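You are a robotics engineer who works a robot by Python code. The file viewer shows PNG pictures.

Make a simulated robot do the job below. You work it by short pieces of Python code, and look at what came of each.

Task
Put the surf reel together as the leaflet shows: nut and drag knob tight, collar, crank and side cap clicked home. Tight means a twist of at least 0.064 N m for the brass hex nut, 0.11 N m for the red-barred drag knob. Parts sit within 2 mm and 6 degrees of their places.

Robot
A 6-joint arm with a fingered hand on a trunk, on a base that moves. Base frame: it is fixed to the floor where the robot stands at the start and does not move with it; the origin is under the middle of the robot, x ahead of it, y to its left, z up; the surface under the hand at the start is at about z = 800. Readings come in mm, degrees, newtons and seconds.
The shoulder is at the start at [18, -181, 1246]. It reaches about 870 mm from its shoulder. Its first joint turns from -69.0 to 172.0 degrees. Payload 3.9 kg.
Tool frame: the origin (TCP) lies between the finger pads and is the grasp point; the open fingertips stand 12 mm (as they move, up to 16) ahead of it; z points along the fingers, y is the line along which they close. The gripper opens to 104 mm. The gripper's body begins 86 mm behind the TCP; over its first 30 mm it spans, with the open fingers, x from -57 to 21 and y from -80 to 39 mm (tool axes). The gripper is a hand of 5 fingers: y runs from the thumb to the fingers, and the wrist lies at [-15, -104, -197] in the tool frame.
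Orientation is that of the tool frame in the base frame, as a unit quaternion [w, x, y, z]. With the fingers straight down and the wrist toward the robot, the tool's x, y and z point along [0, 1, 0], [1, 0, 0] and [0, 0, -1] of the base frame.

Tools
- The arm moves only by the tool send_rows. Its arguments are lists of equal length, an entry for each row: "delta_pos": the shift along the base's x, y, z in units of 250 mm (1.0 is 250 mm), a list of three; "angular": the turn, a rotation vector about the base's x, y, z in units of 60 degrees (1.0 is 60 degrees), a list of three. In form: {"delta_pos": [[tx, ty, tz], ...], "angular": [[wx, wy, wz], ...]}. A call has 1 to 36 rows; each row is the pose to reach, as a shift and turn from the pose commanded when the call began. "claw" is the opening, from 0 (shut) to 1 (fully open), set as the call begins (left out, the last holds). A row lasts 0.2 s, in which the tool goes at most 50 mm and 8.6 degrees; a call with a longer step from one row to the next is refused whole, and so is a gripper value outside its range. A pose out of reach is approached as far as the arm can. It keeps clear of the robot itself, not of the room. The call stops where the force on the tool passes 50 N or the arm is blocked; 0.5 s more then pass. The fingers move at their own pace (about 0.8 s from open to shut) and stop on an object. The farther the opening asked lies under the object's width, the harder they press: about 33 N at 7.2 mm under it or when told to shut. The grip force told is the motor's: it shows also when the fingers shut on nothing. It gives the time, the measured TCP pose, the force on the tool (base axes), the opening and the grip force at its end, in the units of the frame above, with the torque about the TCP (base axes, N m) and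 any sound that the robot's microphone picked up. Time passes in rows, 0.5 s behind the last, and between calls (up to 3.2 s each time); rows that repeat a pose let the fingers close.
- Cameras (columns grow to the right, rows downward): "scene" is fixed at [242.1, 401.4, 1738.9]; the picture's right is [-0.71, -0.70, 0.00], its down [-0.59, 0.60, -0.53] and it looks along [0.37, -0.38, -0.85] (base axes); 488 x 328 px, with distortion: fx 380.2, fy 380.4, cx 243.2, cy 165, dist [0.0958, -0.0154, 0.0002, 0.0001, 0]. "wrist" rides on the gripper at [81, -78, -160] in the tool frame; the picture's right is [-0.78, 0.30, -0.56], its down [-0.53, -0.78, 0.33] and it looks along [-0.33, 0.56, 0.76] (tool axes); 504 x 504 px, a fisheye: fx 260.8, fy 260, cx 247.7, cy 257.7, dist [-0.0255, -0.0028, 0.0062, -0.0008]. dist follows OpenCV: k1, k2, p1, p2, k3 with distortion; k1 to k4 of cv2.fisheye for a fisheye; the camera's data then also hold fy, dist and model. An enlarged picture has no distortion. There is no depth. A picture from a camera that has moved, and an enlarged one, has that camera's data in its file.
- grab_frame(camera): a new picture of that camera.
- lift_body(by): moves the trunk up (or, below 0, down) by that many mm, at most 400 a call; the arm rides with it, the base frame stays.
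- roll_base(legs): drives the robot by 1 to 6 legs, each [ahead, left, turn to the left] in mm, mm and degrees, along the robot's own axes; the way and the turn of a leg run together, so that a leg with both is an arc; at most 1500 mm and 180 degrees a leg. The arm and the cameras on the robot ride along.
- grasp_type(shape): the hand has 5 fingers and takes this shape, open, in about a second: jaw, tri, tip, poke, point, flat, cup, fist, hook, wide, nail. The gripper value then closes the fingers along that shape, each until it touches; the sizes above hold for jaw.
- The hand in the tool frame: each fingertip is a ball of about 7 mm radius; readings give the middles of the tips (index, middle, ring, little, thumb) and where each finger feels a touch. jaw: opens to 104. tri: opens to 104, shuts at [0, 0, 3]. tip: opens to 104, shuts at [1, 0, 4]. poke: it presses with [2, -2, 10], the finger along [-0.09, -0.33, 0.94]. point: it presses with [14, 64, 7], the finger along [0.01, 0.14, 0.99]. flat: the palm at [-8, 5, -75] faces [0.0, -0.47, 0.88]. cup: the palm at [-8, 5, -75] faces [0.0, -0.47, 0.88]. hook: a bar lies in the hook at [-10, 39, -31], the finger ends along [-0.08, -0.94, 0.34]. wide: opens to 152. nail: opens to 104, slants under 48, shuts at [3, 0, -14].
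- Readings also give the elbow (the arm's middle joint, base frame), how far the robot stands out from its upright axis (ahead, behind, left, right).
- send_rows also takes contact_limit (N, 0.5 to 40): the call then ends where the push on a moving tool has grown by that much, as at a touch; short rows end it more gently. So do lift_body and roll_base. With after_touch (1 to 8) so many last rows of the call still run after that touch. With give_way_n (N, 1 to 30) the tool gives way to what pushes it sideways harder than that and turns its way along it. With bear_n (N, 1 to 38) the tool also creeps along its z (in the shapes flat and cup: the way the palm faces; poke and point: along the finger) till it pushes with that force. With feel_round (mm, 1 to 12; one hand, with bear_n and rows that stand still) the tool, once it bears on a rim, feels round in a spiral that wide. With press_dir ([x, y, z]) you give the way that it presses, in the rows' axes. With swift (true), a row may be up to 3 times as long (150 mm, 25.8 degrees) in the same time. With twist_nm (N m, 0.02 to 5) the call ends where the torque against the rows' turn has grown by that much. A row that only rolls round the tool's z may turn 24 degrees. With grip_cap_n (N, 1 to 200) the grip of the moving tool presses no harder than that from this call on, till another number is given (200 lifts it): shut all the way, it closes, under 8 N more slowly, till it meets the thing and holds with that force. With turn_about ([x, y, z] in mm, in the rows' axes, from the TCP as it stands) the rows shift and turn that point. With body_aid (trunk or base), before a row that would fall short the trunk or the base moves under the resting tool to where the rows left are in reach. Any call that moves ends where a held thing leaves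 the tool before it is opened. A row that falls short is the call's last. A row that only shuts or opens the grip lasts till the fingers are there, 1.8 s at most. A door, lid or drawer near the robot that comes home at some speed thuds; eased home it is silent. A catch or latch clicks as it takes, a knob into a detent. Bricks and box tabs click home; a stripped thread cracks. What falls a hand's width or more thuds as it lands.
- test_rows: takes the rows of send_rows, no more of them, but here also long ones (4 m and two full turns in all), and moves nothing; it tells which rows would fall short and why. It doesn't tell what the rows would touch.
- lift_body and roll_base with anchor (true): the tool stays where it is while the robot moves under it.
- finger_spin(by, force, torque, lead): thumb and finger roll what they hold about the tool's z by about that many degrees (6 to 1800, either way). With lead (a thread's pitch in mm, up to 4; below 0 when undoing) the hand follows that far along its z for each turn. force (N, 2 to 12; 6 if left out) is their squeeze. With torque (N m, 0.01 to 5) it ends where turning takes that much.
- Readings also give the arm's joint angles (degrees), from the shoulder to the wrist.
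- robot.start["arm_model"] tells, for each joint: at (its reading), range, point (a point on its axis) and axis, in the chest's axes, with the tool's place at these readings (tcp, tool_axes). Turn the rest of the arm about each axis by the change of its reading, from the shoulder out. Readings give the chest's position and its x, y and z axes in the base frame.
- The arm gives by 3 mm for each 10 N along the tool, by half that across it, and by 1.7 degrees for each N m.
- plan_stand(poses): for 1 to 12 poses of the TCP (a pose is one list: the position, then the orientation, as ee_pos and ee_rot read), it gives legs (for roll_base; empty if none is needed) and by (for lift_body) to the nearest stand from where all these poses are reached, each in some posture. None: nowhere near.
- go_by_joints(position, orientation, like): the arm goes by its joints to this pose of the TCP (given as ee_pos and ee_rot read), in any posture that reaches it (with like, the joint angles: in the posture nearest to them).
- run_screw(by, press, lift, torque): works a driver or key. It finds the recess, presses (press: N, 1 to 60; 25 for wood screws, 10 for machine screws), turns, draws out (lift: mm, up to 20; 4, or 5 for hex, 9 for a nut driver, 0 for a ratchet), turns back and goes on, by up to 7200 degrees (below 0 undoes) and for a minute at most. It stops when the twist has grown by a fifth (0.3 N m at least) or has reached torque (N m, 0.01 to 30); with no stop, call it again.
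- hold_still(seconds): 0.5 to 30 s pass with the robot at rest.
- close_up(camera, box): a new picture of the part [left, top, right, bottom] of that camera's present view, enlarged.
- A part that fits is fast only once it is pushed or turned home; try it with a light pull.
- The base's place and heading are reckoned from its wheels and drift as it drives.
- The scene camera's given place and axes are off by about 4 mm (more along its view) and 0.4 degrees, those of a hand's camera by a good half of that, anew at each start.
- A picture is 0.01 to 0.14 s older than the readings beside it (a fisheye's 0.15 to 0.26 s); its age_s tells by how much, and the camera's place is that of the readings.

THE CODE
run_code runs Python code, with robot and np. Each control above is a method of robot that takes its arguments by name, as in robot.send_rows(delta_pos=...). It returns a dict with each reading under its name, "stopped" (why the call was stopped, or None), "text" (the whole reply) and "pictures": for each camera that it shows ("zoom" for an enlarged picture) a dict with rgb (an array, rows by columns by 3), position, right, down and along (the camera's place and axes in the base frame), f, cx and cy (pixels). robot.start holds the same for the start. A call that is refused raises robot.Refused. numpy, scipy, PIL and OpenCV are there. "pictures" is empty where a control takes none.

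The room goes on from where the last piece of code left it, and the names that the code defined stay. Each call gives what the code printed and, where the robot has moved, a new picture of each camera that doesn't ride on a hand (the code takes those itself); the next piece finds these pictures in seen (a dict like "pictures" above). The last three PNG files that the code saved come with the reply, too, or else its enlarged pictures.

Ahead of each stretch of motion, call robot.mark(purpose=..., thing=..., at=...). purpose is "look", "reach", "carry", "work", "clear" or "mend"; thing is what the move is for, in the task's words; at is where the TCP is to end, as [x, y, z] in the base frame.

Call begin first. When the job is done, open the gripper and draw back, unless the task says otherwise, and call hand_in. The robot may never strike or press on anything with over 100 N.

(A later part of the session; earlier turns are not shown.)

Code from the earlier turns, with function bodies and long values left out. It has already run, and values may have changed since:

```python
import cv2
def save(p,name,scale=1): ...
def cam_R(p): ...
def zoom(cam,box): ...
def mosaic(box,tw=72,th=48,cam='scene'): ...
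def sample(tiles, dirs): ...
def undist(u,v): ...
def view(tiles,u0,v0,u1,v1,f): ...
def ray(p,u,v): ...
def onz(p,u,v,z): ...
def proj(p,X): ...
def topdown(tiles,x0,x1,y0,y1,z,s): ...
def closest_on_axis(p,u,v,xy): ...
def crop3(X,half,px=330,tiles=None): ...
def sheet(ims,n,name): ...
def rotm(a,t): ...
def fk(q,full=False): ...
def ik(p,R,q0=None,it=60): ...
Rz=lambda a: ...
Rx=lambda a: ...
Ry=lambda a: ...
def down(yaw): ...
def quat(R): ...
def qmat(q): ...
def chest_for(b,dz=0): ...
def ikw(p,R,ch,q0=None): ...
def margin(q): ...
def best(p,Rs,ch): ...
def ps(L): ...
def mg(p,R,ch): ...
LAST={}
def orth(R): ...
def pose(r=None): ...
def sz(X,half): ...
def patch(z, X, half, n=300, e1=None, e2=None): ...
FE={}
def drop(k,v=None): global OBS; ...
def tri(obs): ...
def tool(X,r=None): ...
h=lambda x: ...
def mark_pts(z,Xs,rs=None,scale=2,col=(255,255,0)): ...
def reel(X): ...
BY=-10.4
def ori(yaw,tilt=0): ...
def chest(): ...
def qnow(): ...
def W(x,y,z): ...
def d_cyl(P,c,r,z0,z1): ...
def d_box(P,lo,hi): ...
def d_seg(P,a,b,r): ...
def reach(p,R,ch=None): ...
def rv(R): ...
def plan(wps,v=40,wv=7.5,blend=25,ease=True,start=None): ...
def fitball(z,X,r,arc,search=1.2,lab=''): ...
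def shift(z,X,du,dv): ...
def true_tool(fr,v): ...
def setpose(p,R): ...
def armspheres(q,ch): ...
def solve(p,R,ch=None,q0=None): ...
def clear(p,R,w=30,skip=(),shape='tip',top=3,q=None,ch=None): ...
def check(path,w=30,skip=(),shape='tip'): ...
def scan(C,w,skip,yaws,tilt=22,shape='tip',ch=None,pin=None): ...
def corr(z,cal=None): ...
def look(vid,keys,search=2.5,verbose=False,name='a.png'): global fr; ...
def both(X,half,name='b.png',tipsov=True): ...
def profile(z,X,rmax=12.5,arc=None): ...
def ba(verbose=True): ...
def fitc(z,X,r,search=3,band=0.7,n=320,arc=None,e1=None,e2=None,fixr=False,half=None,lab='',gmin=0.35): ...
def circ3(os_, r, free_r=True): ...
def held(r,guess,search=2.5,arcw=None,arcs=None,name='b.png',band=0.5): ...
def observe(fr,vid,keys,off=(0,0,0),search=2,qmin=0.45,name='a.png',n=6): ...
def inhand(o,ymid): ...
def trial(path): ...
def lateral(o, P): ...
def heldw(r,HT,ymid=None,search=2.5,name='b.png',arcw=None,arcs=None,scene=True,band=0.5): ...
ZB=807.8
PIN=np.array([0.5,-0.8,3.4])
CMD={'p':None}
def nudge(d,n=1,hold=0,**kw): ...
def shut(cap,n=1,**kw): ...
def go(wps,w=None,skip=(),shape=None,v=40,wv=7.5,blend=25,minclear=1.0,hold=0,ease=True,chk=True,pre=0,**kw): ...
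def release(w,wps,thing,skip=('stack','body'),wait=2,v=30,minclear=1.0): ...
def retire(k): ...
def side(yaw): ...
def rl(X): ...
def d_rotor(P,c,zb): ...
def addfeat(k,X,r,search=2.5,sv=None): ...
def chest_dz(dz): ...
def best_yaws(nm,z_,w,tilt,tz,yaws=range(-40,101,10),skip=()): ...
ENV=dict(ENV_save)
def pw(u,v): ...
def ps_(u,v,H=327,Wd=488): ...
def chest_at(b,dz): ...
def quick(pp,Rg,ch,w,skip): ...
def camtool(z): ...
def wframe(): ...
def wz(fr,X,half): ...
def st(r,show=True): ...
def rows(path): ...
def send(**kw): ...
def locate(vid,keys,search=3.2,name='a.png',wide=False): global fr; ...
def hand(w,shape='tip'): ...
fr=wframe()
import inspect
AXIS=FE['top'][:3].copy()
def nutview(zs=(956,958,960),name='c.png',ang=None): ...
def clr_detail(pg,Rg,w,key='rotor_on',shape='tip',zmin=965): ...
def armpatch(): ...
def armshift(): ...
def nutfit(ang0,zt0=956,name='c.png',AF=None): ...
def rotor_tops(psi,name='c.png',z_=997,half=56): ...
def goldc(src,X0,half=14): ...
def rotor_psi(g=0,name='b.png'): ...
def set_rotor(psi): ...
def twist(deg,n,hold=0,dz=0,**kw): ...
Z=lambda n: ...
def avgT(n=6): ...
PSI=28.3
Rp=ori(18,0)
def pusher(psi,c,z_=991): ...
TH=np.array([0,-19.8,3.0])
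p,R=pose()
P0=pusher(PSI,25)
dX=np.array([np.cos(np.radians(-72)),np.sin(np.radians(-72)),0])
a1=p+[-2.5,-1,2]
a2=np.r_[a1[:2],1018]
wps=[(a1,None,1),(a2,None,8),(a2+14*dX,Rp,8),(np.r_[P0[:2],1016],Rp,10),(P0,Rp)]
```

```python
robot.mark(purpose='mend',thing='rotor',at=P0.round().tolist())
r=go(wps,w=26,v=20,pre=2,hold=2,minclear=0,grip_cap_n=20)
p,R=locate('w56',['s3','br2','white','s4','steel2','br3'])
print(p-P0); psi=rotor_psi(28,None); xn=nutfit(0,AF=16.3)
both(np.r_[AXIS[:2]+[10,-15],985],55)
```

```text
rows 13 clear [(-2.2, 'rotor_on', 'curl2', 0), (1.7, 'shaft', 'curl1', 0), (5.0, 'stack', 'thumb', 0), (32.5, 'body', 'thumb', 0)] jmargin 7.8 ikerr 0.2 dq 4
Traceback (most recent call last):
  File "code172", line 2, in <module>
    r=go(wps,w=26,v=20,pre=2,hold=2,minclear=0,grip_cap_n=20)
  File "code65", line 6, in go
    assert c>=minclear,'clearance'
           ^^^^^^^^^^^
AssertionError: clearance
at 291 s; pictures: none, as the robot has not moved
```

```python
robot.mark(purpose='mend',thing='rotor',at=P0.round().tolist())
r=go(wps,w=26,v=20,pre=2,hold=2,minclear=-2.5,grip_cap_n=20)
p,R=locate('w56',['s3','br2','white','s4','steel2','br3'])
print(p-P0); psi=rotor_psi(28,None); xn=nutfit(0,AF=16.3)
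both(np.r_[AXIS[:2]+[10,-15],985],55)
```

```text
rows 13 clear [(-2.2, 'rotor_on', 'curl2', 0), (1.7, 'shaft', 'curl1', 0), (5.0, 'stack', 'thumb', 0), (32.5, 'body', 'thumb', 0)] jmargin 7.8 ikerr 0.2 dq 4
t 295.1 p [551.1  98.9 987.8] z [-0.004, -0.009, -1.0] yaw 17.8 F [-0.1, 0.8, -0.2] T [0.02, 0.0, -0.01] w 25.5 gf 0.1  
   > mean force: [0.3, -0.33, -0.27]
   > joints allow a turn about the tool's z of: [80.0, -110.0]
   > stops so far: 1
   err [-1.19 -3.73 -3.2 ] [-0.53  0.24 -0.18]
s3(0.3,-0.4 r2.90 q1.0) br2(0.7,-0.1 r12.29 q1.0) white(0.7,0.1 r7.99 q1.0) s4(0.7,0.0 r2.43 q0.9) steel2(0.4,-0.2 r11.94 q0.8) br3(0.4,-0.2 r12.01 q0.9)
read [551.1  98.9 987.8] cam [551.82  99.63 986.51] cmd [551.52 102.43 990.42] TRUE [551.18  99.84 986.91] +- [0.27 0.3  0.17] rot mrad [ 0.2   0.24 -0.56] maxres 0.07
[-1.11 -2.79 -4.09]
rotor psi 27.8 rho 38.39
nut off [ 0.36 -0.43] top 955.51 bottom 948.72 angle -0.1 AF 16.52 n 226 rms 0.026
at 295 s; pictures: scene, a.png, c.png, b.png
```

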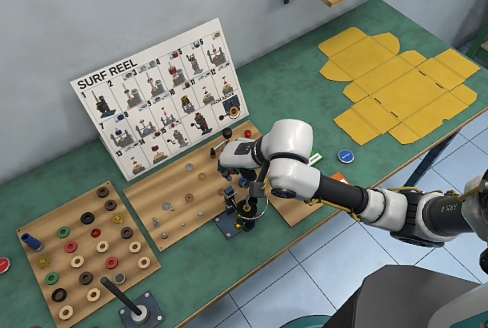

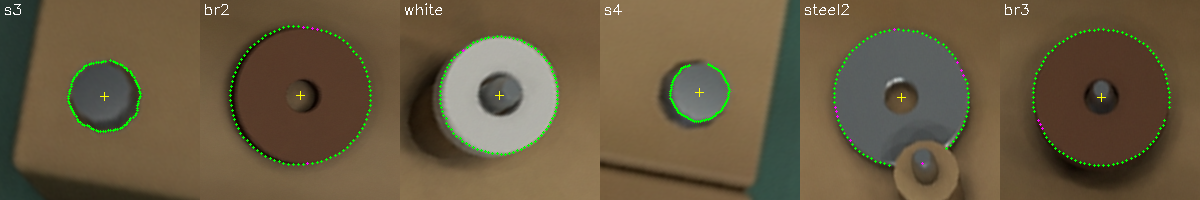

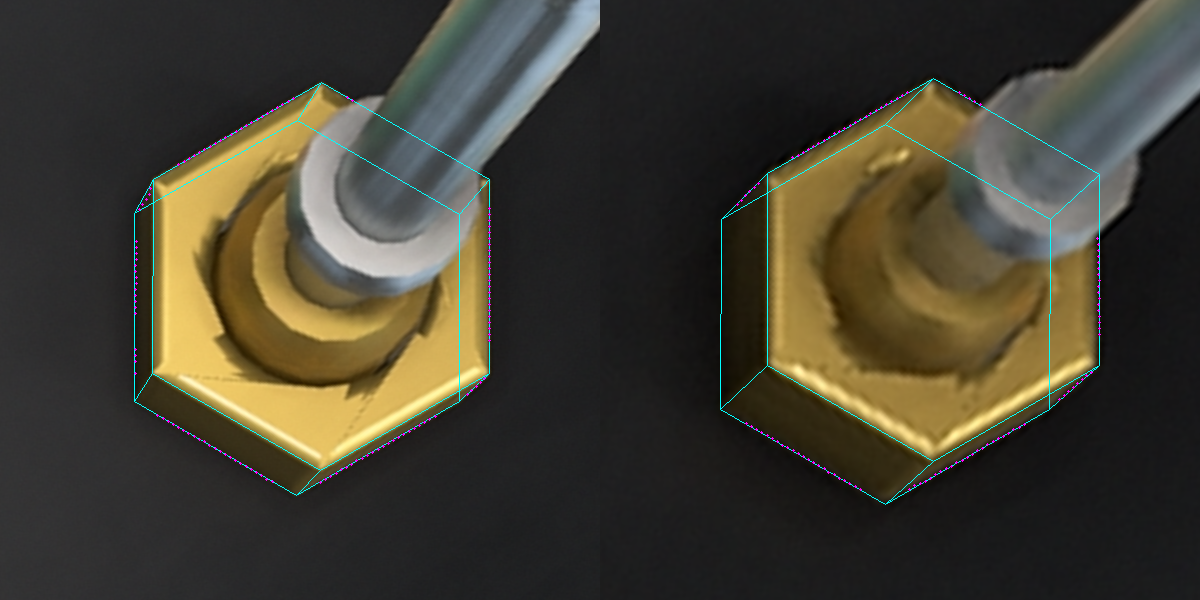

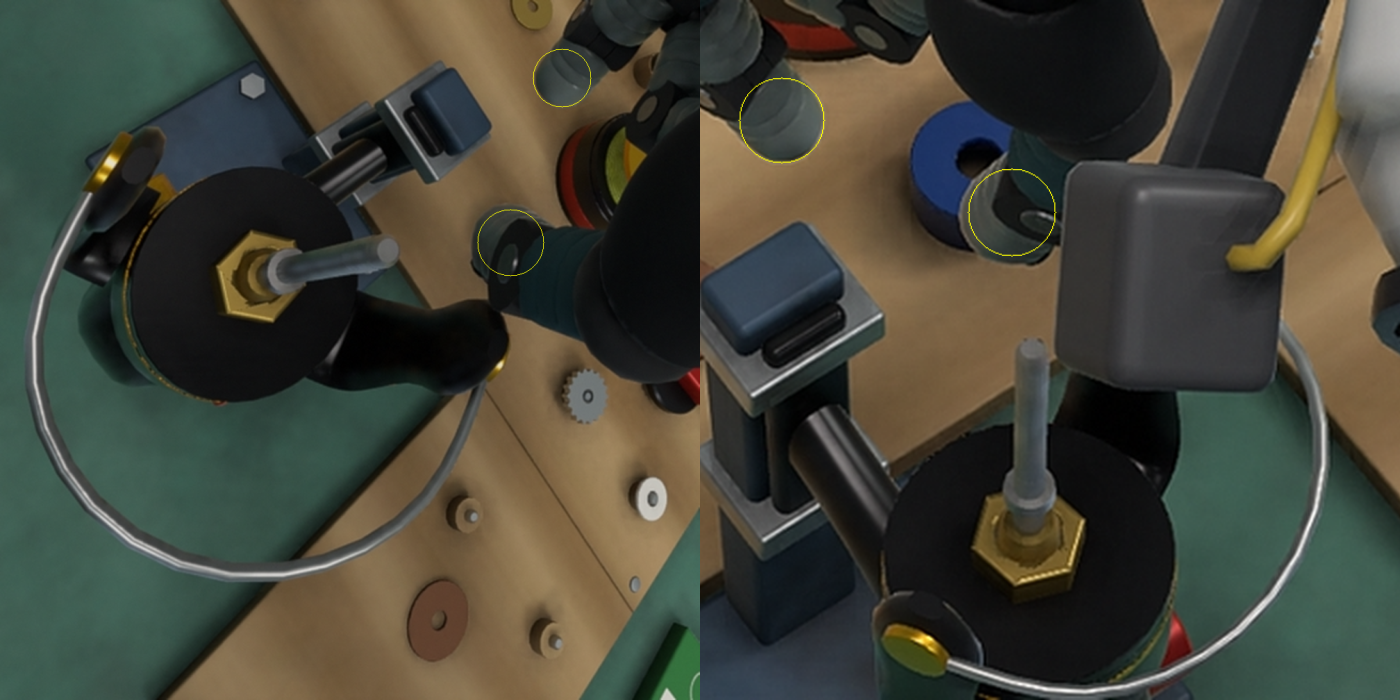

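```python
wps=[(pusher(ps_,17.5,988),Rp,3) for ps_ in (28,22,16,10,5)]
r=go(wps,v=4,hold=2,ease=False,skip=('rotor_on',),contact_limit=4.5)
psi=rotor_psi(8)
p,R=locate('w57',['s3','br2','white','s4','steel2','br3']); print(p-wps[-1][0])
```

```text
rows 8 clear [(20.1, 'shaft', 'thumb', 1), (35.6, 'stack', 'thumb', 1), (45.8, 'post', 'fing0', 0), (60.0, 'body', 'thumb', 1)] jmargin 14.1 ikerr 0.1 dq 2
t 296.9 p [532.5  92.2 985.4] z [-0.002, -0.003, -1.0] yaw 17.7 F [0.4, -0.6, -0.1] T [0.01, -0.01, 0.01] w 25.6 gf 0.1  
   > mean force: [0.35, -0.27, 0.3]
   > joints allow a turn about the tool's z of: [80.0, -110.0]
   > stops so far: 1
   err [ 0.43  0.42 -2.6 ] [-0.19  0.13 -0.34]
rotor psi 2.2 rho 38.0
s3(1.4,-1.4 r2.91 q1.0) br2(0.9,-1.3 r12.30 q0.9) white(1.0,-1.6 r8.02 q1.0) s4(0.8,-1.6 r2.43 q0.9) steel2(1.6,-1.5 r11.99 q0.7) br3(1.5,-1.5 r12.03 q1.0)
read [532.5  92.2 985.4] cam [533.35  91.07 986.83] cmd [532.42  94.38 991.51] TRUE [532.44  92.27 986.58] +- [0.28 0.32 0.19] rot mrad [0.4  0.86 1.53] maxres 0.09
[ 0.37  0.49 -1.42]
at 297 s; pictures: scene, b.png, a.png
```

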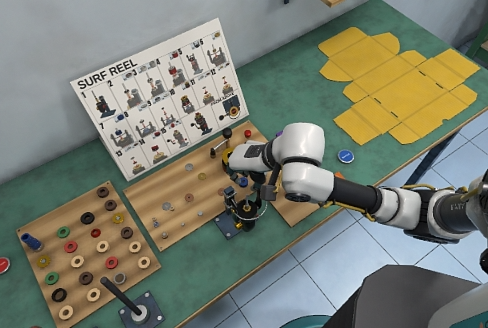

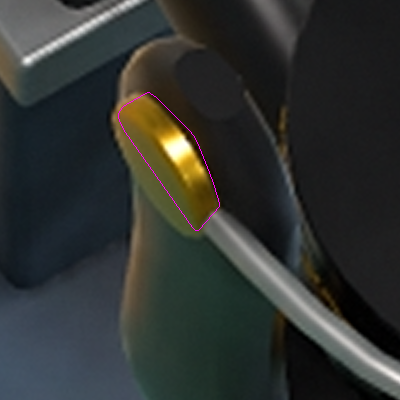

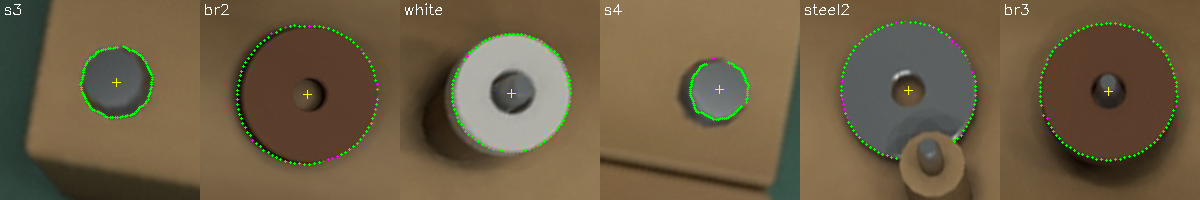

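```python
rotor_tops(0,z_=997)
vs=[]
for k in ('bluecap','gear','white','spool'):
    X_=FE[k][:3]; vs+=[patch(wz(fr,X_,40),X_,32,350),patch(sz(X_,40),X_,32,350)]
sheet(vs[0::2]+vs[1::2],4,'b.png')
```

```text
at 297 s; pictures: c.png, b.png
```

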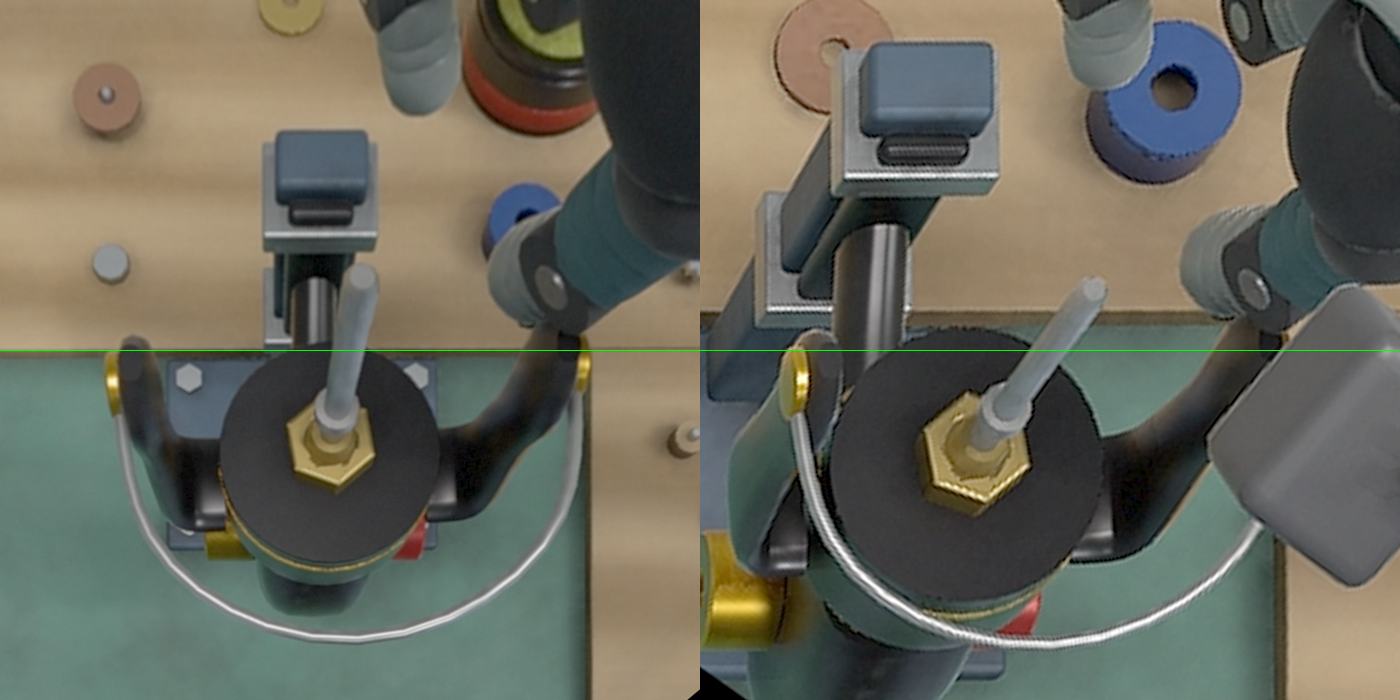

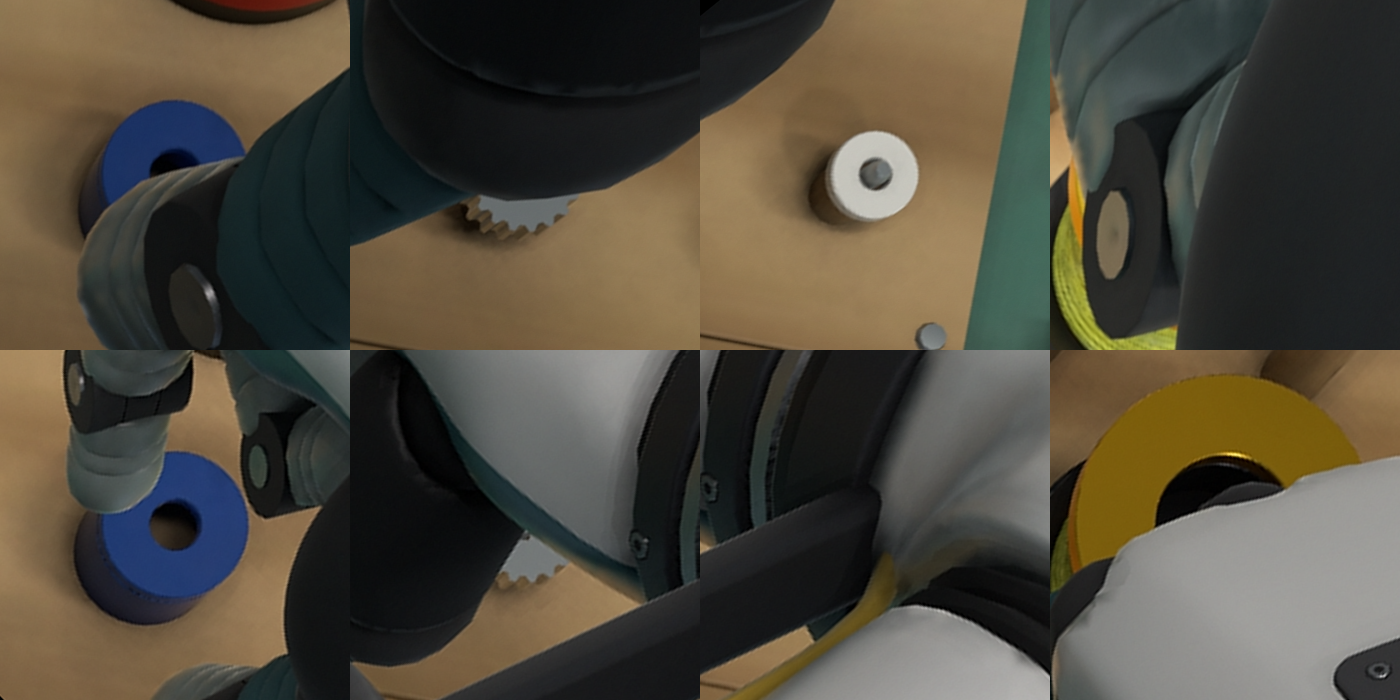

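```python
set_rotor(2)
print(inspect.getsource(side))
for tilt in (4,):
    print('tilt',tilt); scan(np.r_[FE['bluecap'][:2],818],38,('bluecap','board'),range(-30,121,10),tilt=tilt)
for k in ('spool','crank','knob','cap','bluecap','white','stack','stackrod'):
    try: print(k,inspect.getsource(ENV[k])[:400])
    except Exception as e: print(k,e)
```

```text
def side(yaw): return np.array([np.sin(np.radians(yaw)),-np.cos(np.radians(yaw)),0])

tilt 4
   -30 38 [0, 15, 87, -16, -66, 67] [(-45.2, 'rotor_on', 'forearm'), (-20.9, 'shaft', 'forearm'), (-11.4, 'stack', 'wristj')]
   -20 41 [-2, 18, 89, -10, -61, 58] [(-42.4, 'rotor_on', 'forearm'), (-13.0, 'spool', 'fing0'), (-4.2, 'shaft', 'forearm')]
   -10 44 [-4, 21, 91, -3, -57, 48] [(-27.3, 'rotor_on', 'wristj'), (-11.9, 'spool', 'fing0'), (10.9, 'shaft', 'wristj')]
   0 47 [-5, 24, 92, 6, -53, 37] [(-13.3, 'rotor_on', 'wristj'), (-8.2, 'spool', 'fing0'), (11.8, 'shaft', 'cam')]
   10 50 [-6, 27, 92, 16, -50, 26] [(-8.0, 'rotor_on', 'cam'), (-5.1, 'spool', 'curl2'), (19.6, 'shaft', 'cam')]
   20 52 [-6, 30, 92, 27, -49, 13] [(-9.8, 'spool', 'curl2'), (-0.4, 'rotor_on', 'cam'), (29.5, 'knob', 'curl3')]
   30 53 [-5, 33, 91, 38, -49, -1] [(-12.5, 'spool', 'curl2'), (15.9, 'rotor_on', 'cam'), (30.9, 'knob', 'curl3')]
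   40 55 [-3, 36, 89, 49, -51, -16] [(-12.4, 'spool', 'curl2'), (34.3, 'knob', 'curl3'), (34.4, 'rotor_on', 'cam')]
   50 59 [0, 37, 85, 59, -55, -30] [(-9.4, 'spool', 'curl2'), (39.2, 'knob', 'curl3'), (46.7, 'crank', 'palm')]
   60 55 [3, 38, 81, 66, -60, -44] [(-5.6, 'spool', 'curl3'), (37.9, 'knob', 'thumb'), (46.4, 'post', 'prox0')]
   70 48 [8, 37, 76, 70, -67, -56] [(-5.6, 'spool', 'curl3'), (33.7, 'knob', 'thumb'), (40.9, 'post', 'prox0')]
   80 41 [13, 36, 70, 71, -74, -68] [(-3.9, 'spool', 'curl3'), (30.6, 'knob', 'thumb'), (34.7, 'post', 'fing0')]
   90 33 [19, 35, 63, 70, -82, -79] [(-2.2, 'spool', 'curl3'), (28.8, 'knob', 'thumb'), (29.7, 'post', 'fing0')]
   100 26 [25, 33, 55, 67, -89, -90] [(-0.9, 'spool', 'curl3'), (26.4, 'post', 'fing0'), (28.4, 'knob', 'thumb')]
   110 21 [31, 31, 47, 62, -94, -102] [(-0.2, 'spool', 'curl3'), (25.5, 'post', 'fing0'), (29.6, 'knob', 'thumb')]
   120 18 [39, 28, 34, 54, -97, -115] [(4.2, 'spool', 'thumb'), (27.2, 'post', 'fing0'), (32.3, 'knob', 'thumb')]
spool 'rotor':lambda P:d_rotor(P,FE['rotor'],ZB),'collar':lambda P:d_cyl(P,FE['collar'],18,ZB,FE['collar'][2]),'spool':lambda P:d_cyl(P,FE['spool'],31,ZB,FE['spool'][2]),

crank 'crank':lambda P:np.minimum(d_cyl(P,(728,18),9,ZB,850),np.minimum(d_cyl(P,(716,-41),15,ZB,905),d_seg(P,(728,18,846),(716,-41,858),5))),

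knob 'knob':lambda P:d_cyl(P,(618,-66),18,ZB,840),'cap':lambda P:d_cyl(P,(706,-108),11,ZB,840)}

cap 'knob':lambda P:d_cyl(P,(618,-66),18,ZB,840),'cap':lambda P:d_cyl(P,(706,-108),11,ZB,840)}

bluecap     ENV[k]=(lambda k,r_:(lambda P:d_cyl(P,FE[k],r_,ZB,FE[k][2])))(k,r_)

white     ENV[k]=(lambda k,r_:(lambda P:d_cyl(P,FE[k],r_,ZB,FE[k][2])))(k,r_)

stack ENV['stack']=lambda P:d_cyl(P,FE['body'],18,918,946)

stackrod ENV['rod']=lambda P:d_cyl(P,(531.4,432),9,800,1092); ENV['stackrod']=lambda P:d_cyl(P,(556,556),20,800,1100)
at 297 s; pictures: none, as the robot has not moved
```

```python
ENV['spool']=lambda P:np.minimum(d_cyl(P,FE['spool'],28.3,ZB,FE['spool'][2]),d_cyl(P,FE['spool'],31,ZB,840))
for tilt in (0,2):
    print('tilt',tilt); scan(np.r_[FE['bluecap'][:2],818.7],36,('bluecap','board'),range(50,121,10),tilt=tilt)
Xc=FE['bluecap'][:3]
b=fitc(sz(Xc,22),Xc,13.39,search=2.5,n=500); b2=fitc(sz(Xc,22),Xc,4.8,search=2.5,n=500,half=18.4); print(b['C'],b['r'],b['q'],b2['C'],b2['r'],b2['q'])
sheet([b['vis'],b2['vis']],2,'b.png')
```

```text
tilt 0
   50 56 [-2, 36, 88, 53, -53, -28] [(-4.0, 'spool', 'curl2'), (42.6, 'knob', 'curl3'), (45.2, 'rotor_on', 'cam')]
   60 58 [1, 37, 85, 61, -57, -42] [(-1.7, 'spool', 'curl3'), (40.0, 'knob', 'thumb'), (40.9, 'post', 'prox0')]
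   70 52 [5, 38, 80, 67, -63, -55] [(-1.5, 'spool', 'curl3'), (35.6, 'knob', 'thumb'), (36.2, 'post', 'prox0')]
   80 45 [9, 37, 75, 70, -70, -67] [(0.4, 'spool', 'curl3'), (32.1, 'knob', 'thumb'), (32.5, 'post', 'prox0')]
   90 37 [14, 36, 69, 71, -78, -78] [(1.9, 'spool', 'curl3'), (28.3, 'post', 'fing0'), (29.9, 'knob', 'thumb')]
   100 30 [20, 34, 62, 69, -85, -89] [(3.3, 'spool', 'curl3'), (25.8, 'post', 'fing0'), (29.1, 'knob', 'thumb')]
   110 23 [25, 32, 55, 65, -92, -100] [(4.7, 'spool', 'curl3'), (25.8, 'post', 'fing0'), (29.9, 'knob', 'thumb')]
   120 18 [32, 30, 46, 60, -97, -112] [(9.1, 'spool', 'curl3'), (28.3, 'post', 'fing0'), (32.1, 'knob', 'thumb')]
tilt 2
   50 57 [-1, 37, 87, 56, -54, -29] [(-5.4, 'spool', 'curl2'), (41.1, 'knob', 'curl3'), (49.0, 'post', 'palm')]
   60 56 [2, 38, 83, 64, -59, -43] [(-3.2, 'spool', 'curl3'), (39.2, 'knob', 'thumb'), (43.6, 'post', 'prox0')]
   70 50 [6, 38, 78, 69, -65, -56] [(-3.2, 'spool', 'curl3'), (35.0, 'knob', 'thumb'), (38.7, 'post', 'prox0')]
   80 43 [11, 37, 73, 71, -72, -67] [(-1.5, 'spool', 'curl3'), (31.7, 'knob', 'thumb'), (33.8, 'post', 'fing0')]
   90 35 [16, 35, 66, 71, -80, -79] [(0.2, 'spool', 'curl3'), (29.0, 'post', 'fing0'), (29.7, 'knob', 'thumb')]
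   100 28 [22, 34, 59, 68, -87, -90] [(1.8, 'spool', 'curl3'), (26.1, 'post', 'fing0'), (29.1, 'knob', 'thumb')]
   110 22 [28, 32, 51, 64, -93, -101] [(3.1, 'spool', 'curl3'), (25.7, 'post', 'fing0'), (30.1, 'knob', 'thumb')]
   120 18 [35, 29, 41, 57, -97, -113] [(8.0, 'spool', 'curl3'), (27.8, 'post', 'fing0'), (32.5, 'knob', 'thumb')]
[606.61  22.11 820.86] 13.313335234281626 0.7666666666666667 [606.57  22.15 820.86] 4.685195345850283 0.8555555555555555
at 297 s; pictures: b.png
```

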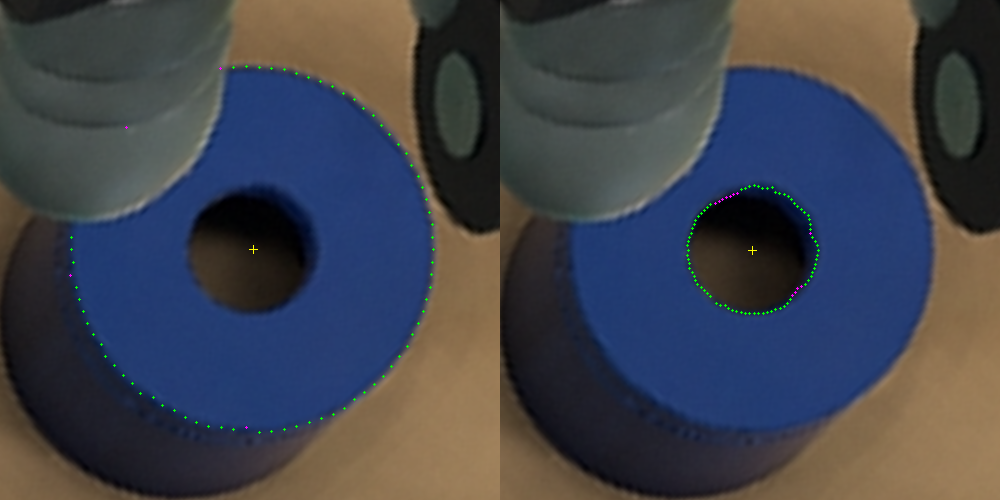

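```python
FE['bluecap'][:2]=[606.6,22.2]
p,R=pose(); CMD['p']=p.copy()
Rg=ori(96,2); pg=np.r_[FE['bluecap'][:2],818.7]-Rg@PIN
wps=[(p+[14,-2,4],None,6),(np.r_[pg[:2]+[-8,0],960],ori(70,2),30),(pg+[0,0,70],Rg,20),(pg+[0,0,22],Rg)]
robot.mark(purpose='reach',thing='blue cap',at=pg.round().tolist())
r=go(wps,w=38,hold=2,skip=('bluecap',),minclear=-1.5)
p,R=locate('w58',['br2','white','s4','br1','brass'])
a=fitc(wz(fr,FE['bluecap'][:3],24),FE['bluecap'][:3],13.39,search=2.5,n=400); print(a['C'],a['r'],a['q']); print('off',p-pg)
both(FE['bluecap'][:3]+[15,0,12],55)
```

```text
rows 16 clear [(3.8, 'rotor_on', 'thumb', 0), (18.0, 'spool', 'curl2', 13), (24.8, 'board', 'thumb', 13), (27.0, 'post', 'fing0', 11)] jmargin 15.5 ikerr 0.1 dq 13
t 301.0 p [606.8  21.7 843.6] z [-0.038, -0.004, -0.999] yaw 96.0 F [-0.6, -0.8, -0.2] T [0.0, -0.01, -0.02] w 36.0 gf 0.1  
   > mean force: [0.28, -0.02, -0.03]
   > joints allow a turn about the tool's z of: [250.0, -40.0]
   > stops so far: 1
   err [-0.33 -1.36 -0.48] [-0.02  0.18 -0.03]
br2(-0.1,0.2 r12.04 q0.9) white(0.3,0.2 r8.01 q1.0) s4(0.3,-0.2 r2.44 q1.0) br1(1.0,1.0 r11.97 q0.5) brass(2.0,-2.5 r10.53 q0.1 REJ)
read [606.8  21.7 843.6] cam [606.96  23.05 843.89] cmd [607.13  23.06 844.08] TRUE [606.71  22.9  842.82] +- [0.11 0.1  0.21] rot mrad [-0.29  0.07  0.24] maxres 0.33
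[606.45  22.3  820.86] 13.438969554435 0.9888888888888889
off [-0.42 -0.16 20.74]
at 301 s; pictures: scene, a.png, b.png
```

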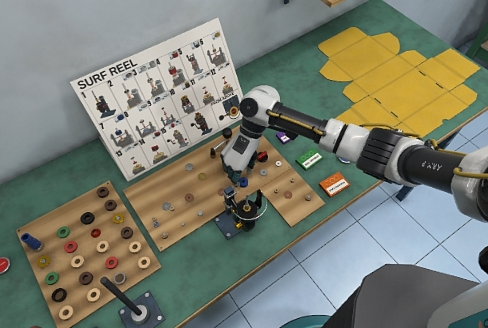

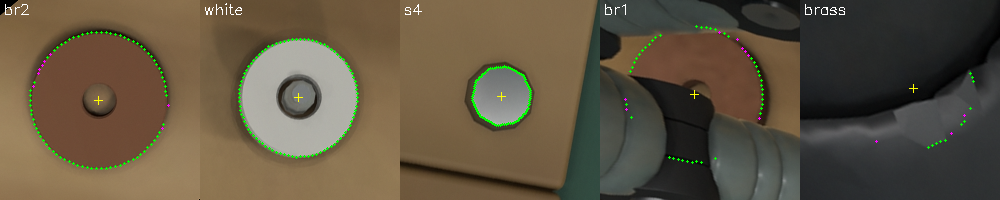

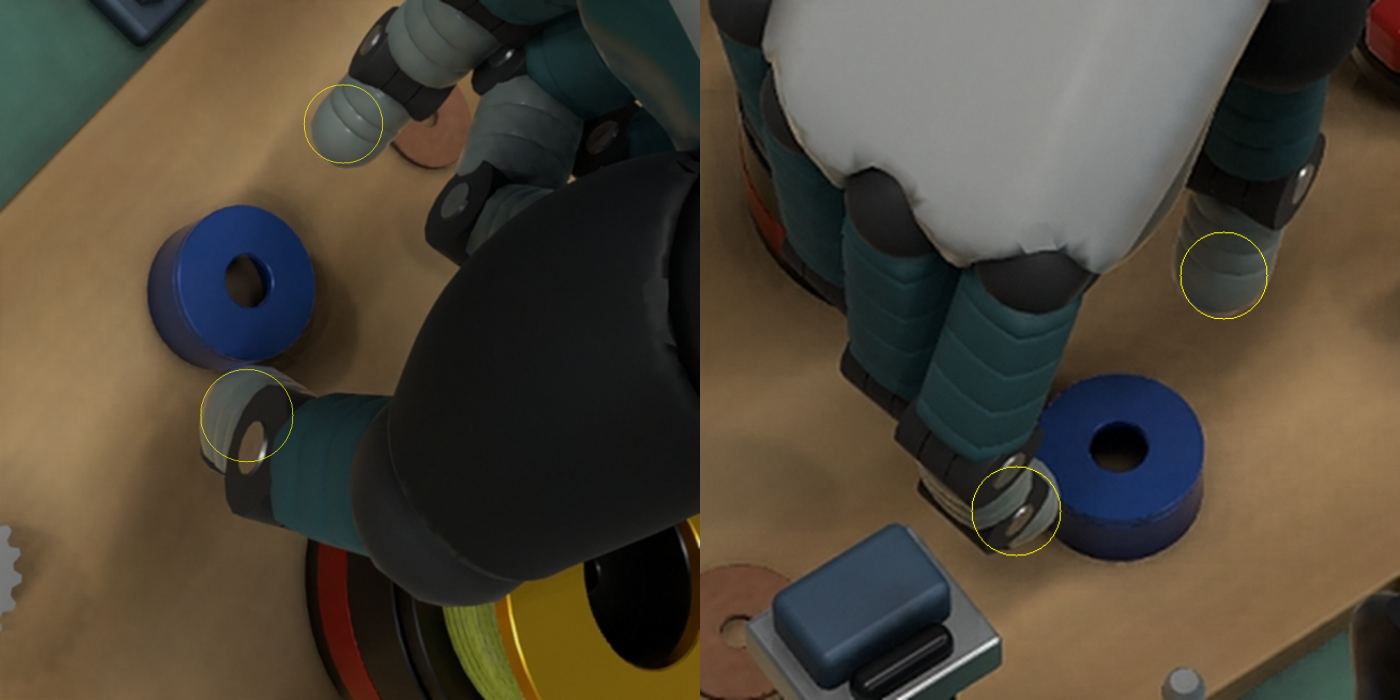

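```python
vs=[]
for k,X_,hf in (('gear',FE['gear'][:3],20),('white',FE['white'][:3],20),('knob',FE['knob'][:3],34)):
    vs+=[patch(wz(fr,X_,hf+8),X_,hf,460),patch(sz(X_,hf+8),X_,hf,460)]
sheet(vs[0::2]+vs[1::2],3,'b.png')
KEEP={'w58':(fr,{k:wz(fr,FE[k][:3],42) for k in ('gear','knob')},{k:sz(FE[k][:3],36) for k in ('gear','knob')})}
save(fr,'w.png',2)
```

```text
at 301 s; pictures: b.png, w.png
```

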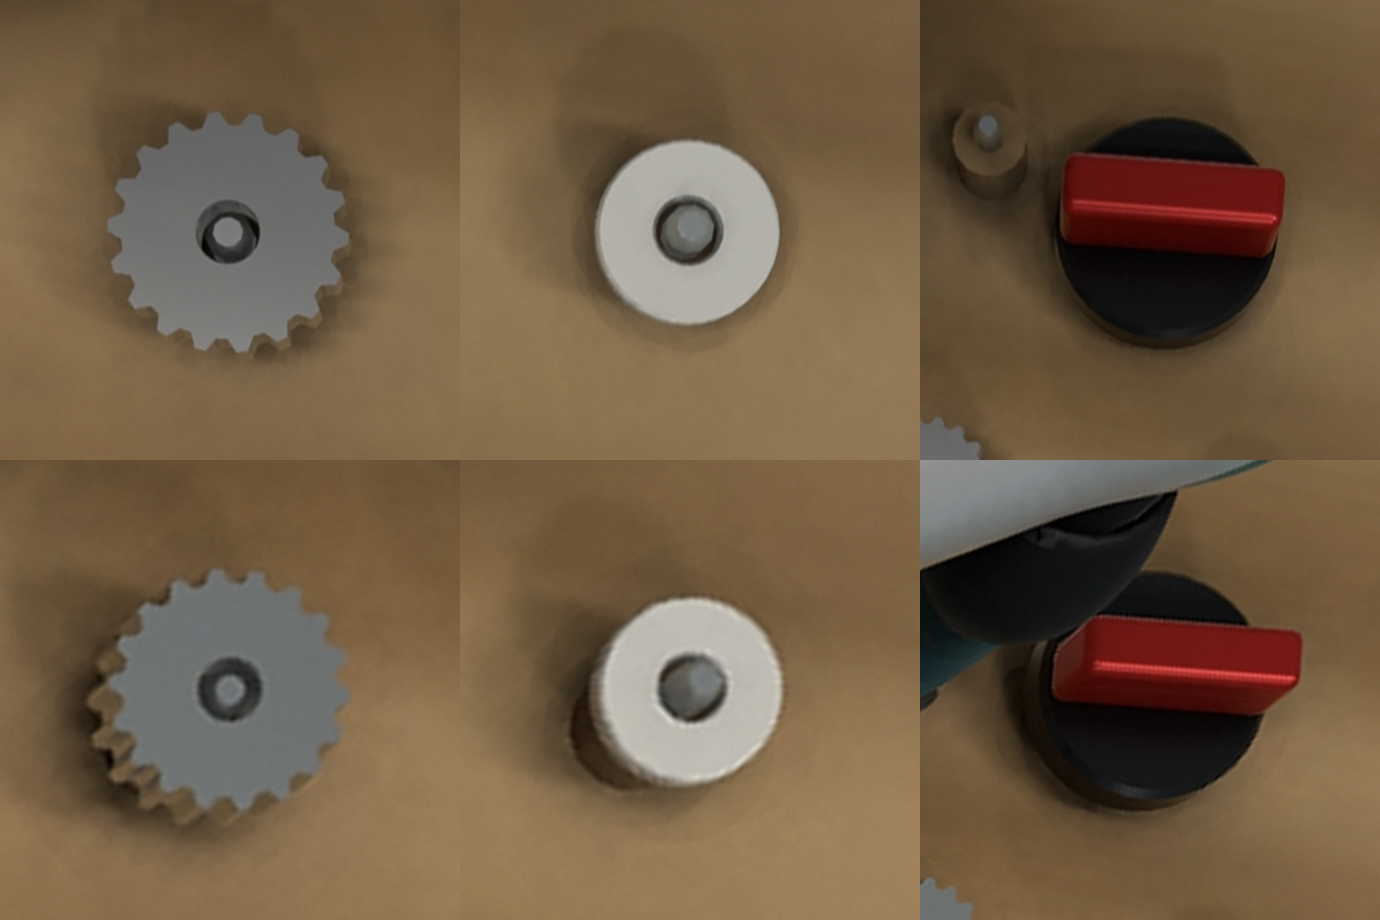

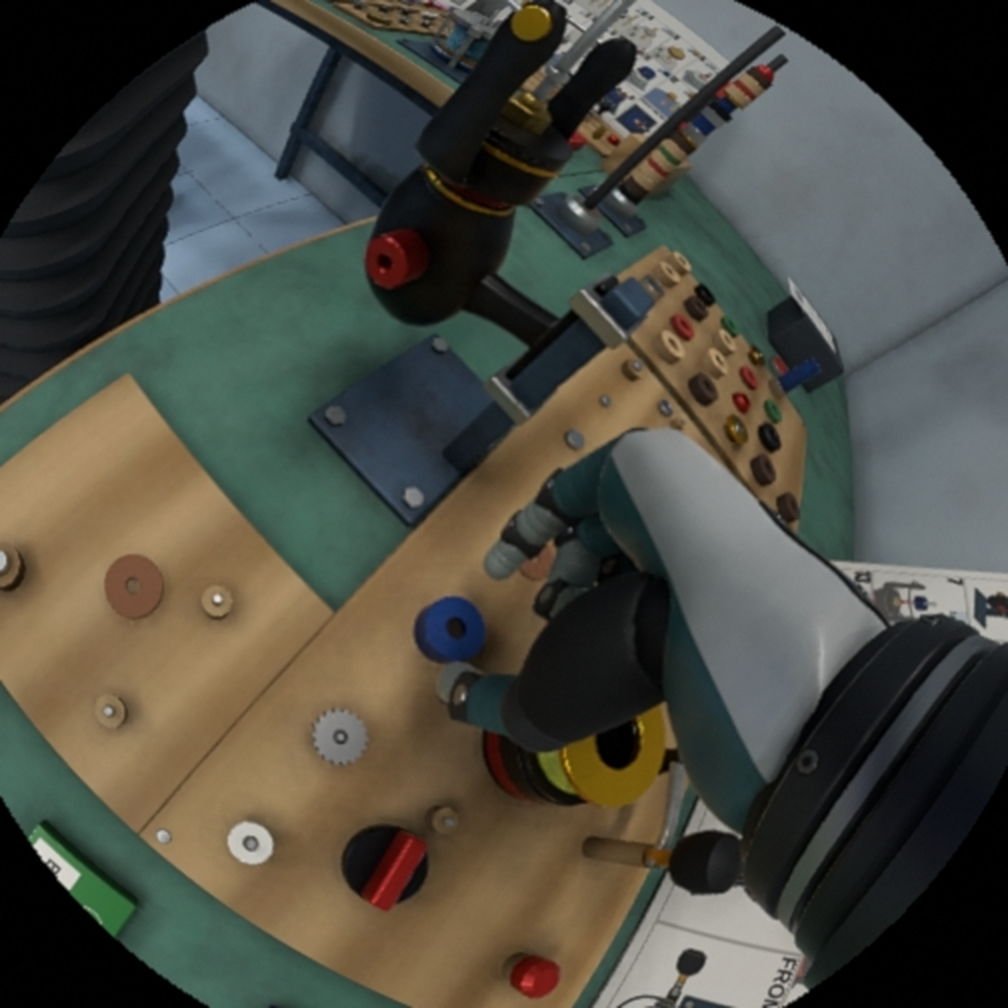

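```python
for k,X_,hf in (('hubr',W(0,-35,880),22),('cap',np.array([706,-108,825.]),25),('crank',np.array([722,-12,860.]),75)):
    KEEP['w58'][1][k]=wz(fr,X_,hf); KEEP['w58'][2][k]=sz(X_,hf)
vs=addfeat('gear',FE['gear'][:3],2.85,search=1.5)
zs=[cv2.resize(np.asarray(KEEP['w58'][1][k]['rgb']).astype(np.uint8),(520,520)) for k in ('hubr','cap','crank')]
sheet(zs,3,'c.png')
p,R=pose()
r=go([(pg+[0.1,0.1,0],Rg)],v=6,ease=False,skip=('bluecap','board'),contact_limit=2,hold=1)
r=shut(6,n=4)
p,R=locate('w59',['br2','white','s4','gear']); print(p-pg)
HT=R.T@(FE['bluecap'][:3]-p); H,X=heldw(13.42,HT,scene=False); print(X-FE['bluecap'][:3])
```

```text
gear [586.75 -39.61 819.8 ] gap 0.06 r 2.77 2.73 q 0.93 1.0 on plane [586.77 -39.59 819.5 ] [586.93 -39.75 819.5 ]
rows 5 clear [(1.3, 'spool', 'curl3', 3), (27.1, 'post', 'fing0', 0), (29.1, 'knob', 'thumb', 3), (47.4, 'stem', 'fing0', 0)] jmargin 29.6 ikerr 0.0 dq 6
t 302.1 p [606.6  21.6 823.7] z [-0.038, -0.004, -0.999] yaw 96.0 F [0.0, 0.2, -0.1] T [-0.01, 0.0, 0.01] w 36.0 gf 0.0  
   > joints allow a turn about the tool's z of: [230.0, -30.0]
   > stops so far: 1
   err [-0.63 -1.56  1.62] [-0.02  0.18 -0.03]
t 304.0 p [607.5  22.1 823.7] z [-0.038, -0.004, -0.999] yaw 96.0 F [-0.3, 0.6, -0.5] T [-0.01, 0.04, -0.01] w 20.8 gf 5.9  
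   > mean force: [0.2, -0.11, 0.21]
   > touch: [[0.7, 12.8, 3.4], -, -, -, [-0.3, -12.0, 2.5]]
   > joints allow a turn about the tool's z of: [230.0, -30.0]
   > stops so far: 1
tips [0.0, 18.0, 4.3] [0.1, -16.4, 3.5]
br2(-1.0,0.7 r12.06 q0.8) white(-0.6,0.5 r8.03 q1.0) s4(-0.6,0.2 r2.44 q1.0) gear(-0.4,0.6 r2.76 q0.8)
read [607.5  22.1 823.7] cam [605.89  22.62 824.05] cmd [607.65  23.32 823.34] TRUE [606.62  22.06 823.1 ] +- [0.11 0.08 0.28] rot mrad [ 0.41 -0.45 -0.11] maxres 0.19
[-0.51 -1.    1.02]
ymid 1.3 in hand [-0.46  1.3   2.6 ] r at that depth 13.58 q 0.7 OFF [ 107.78  -98.26 -198.97]
[ 0.25  1.19 -0.37]
at 304 s; pictures: scene, c.png, a.png, b.png
```

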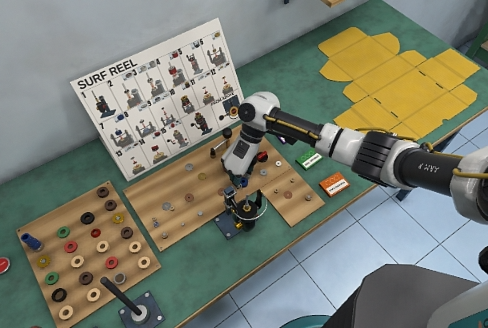

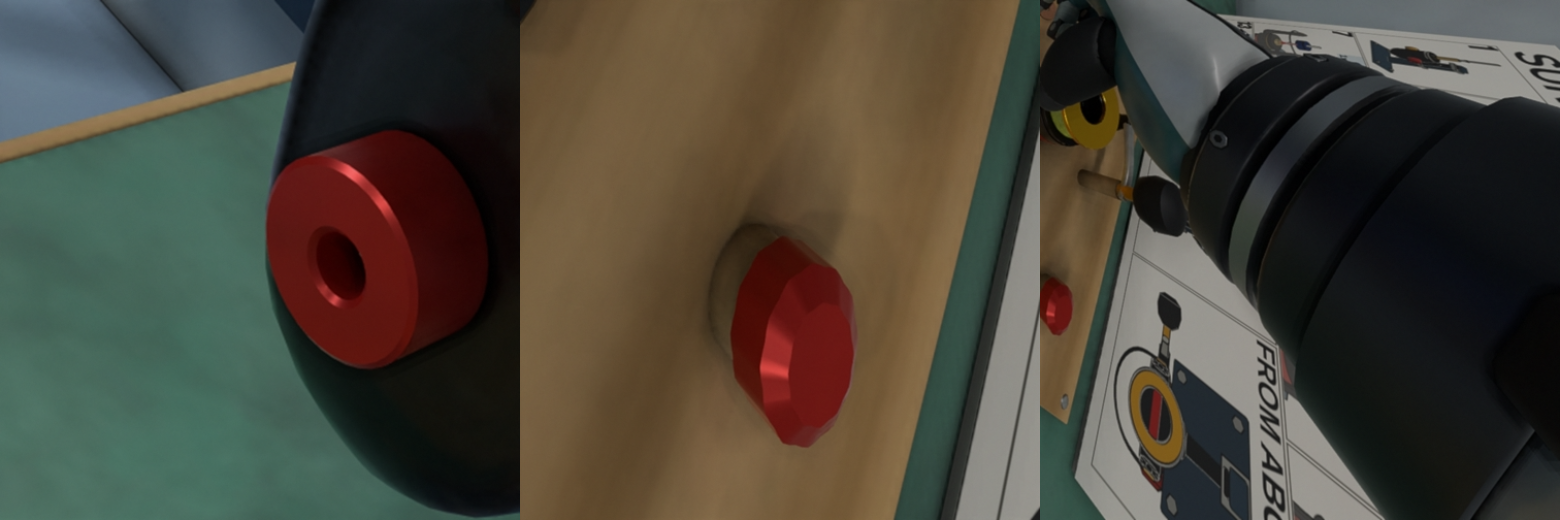

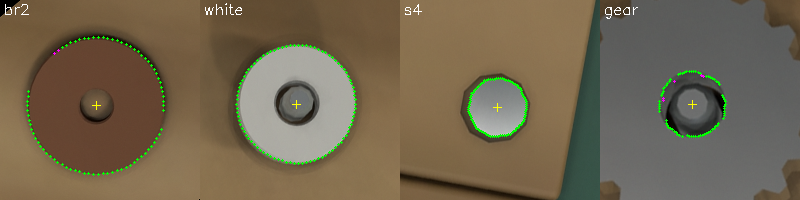

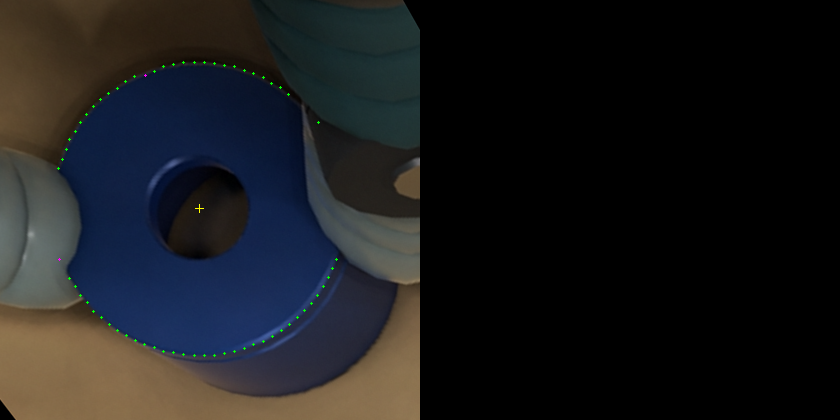

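```python
retire('bluecap'); HT=H.copy()
ph=np.r_[AXIS[:2],1040]
robot.mark(purpose='carry',thing='blue cap',at=ph.round().tolist())
r=nudge([0,0,20],n=3,hold=2)
p,R=locate('w60',['br2','white','s4','gear'])
H,X=heldw(13.42,HT); print(LAST['fingertips'])
```

```text
t 305.4 p [607.1  19.8 843.2] z [-0.036, -0.004, -0.999] yaw 96.1 F [-0.1, 0.6, -0.5] T [0.0, -0.03, -0.04] w 21.2 gf 5.9  
   > mean force: [0.06, -0.14, -0.19]
   > touch: [[-0.5, 12.8, 4.0], -, -, -, [-0.1, -12.5, 2.5]]
   > joints allow a turn about the tool's z of: [250.0, -40.0]
   > stops so far: 1
br2(-0.5,1.5 r11.96 q0.9) white(-0.6,1.5 r7.98 q1.0) s4(-0.4,1.3 r2.43 q1.0) gear(-0.2,1.3 r2.77 q0.9)
read [607.1  19.8 843.2] cam [606.75  22.2  842.67] cmd [607.65  23.32 843.34] TRUE [607.13  20.8  842.5 ] +- [0.13 0.1  0.31] rot mrad [ 0.1  -0.37  0.58] maxres 0.21
ymid 0.75 in hand [-0.62  0.75  2.35] r at that depth 13.53 q 0.72 OFF [ 108.51 -100.05 -179.33]
  scene at that height OFF [ 108.75 -100.73 -179.33] q 0.53 r 13.41 | triangulated [ 108.33 -100.4  -178.59] gap 0.11 tilt [ 0.36 -0.67]
[[0.0, 18.0, 4.3], [-7.6, -1.5, -58.5], [-25.1, -5.3, -65.9], [-37.2, -5.0, -70.7], [0.7, -17.5, 2.5]]
at 305 s; pictures: scene, a.png, b.png
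```

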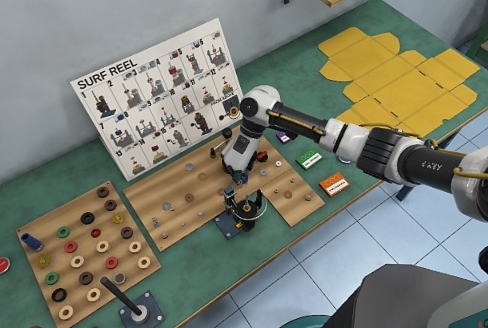

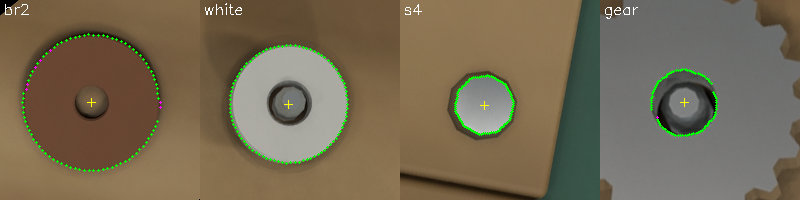

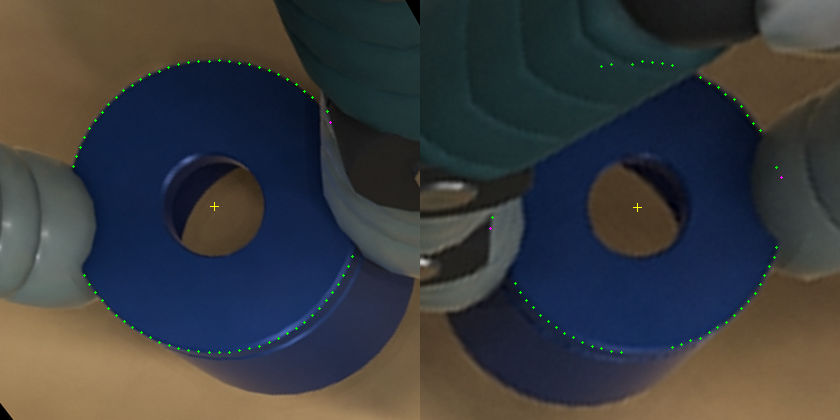

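```python
HT=np.array([-0.65,0.45,1.7])
p,R=pose()
Rg=ori(30,2.5); ph=np.r_[AXIS[:2],1039.5]-Rg@HT
wps=[(p+[-4,0,90],None,30),(np.r_[560,60,1030],ori(55,2),30),(ph+[14,-14,2],ori(34,2.5),12),(ph,Rg)]
path=plan(wps); 
print('cap bottom clearance',[ (round(np.linalg.norm((p_+R_@HT)[:2]-AXIS[:2])),round((p_+R_@HT)[2]-13)) for p_,R_ in path])
r=go(wps,hold=2,skip=('shaft',))
p,R=locate('w61',['s3','br2','white','s4','steel2','br3'])
H,X=heldw(13.42,HT,ymid=HT[1])
```

```text
cap bottom clearance [(147, 847), (146, 884), (141, 921), (131, 941), (121, 958), (111, 975), (101, 992), (91, 1008), (74, 1018), (51, 1022), (28, 1027), (10, 1028), (0, 1026)]
rows 15 clear [(24.0, 'spool', 'thumb', 0), (31.1, 'post', 'fing0', 1), (32.6, 'board', 'thumb', 0), (34.4, 'rotor_on', 'thumb', 10)] jmargin 3.9 ikerr 2.1 dq 23
Traceback (most recent call last):
  File "code182", line 7, in <module>
    r=go(wps,hold=2,skip=('shaft',))
  File "code65", line 8, in go
    assert 'every row is in reach' in t,t
           ^^^^^^^^^^^^^^^^^^^^^^^^^^^^
AssertionError: would fall short: row 9 (row 9: the arm can't take that pose from this posture; short by 18.0 mm and 7.0 degrees; another posture of the arm reaches the last pose; with body_aid the robot looks for a place from which the rows are in reach)
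fingertips at the last pose, as now bent (base frame): [[514.0, 133.0, 1038.0], [502.0, 114.0, 1101.0], [508.0, 97.0, 1107.0], [514.0, 87.0, 1112.0], [483.0, 115.0, 1039.0]]
at 305 s; pictures: scene
```

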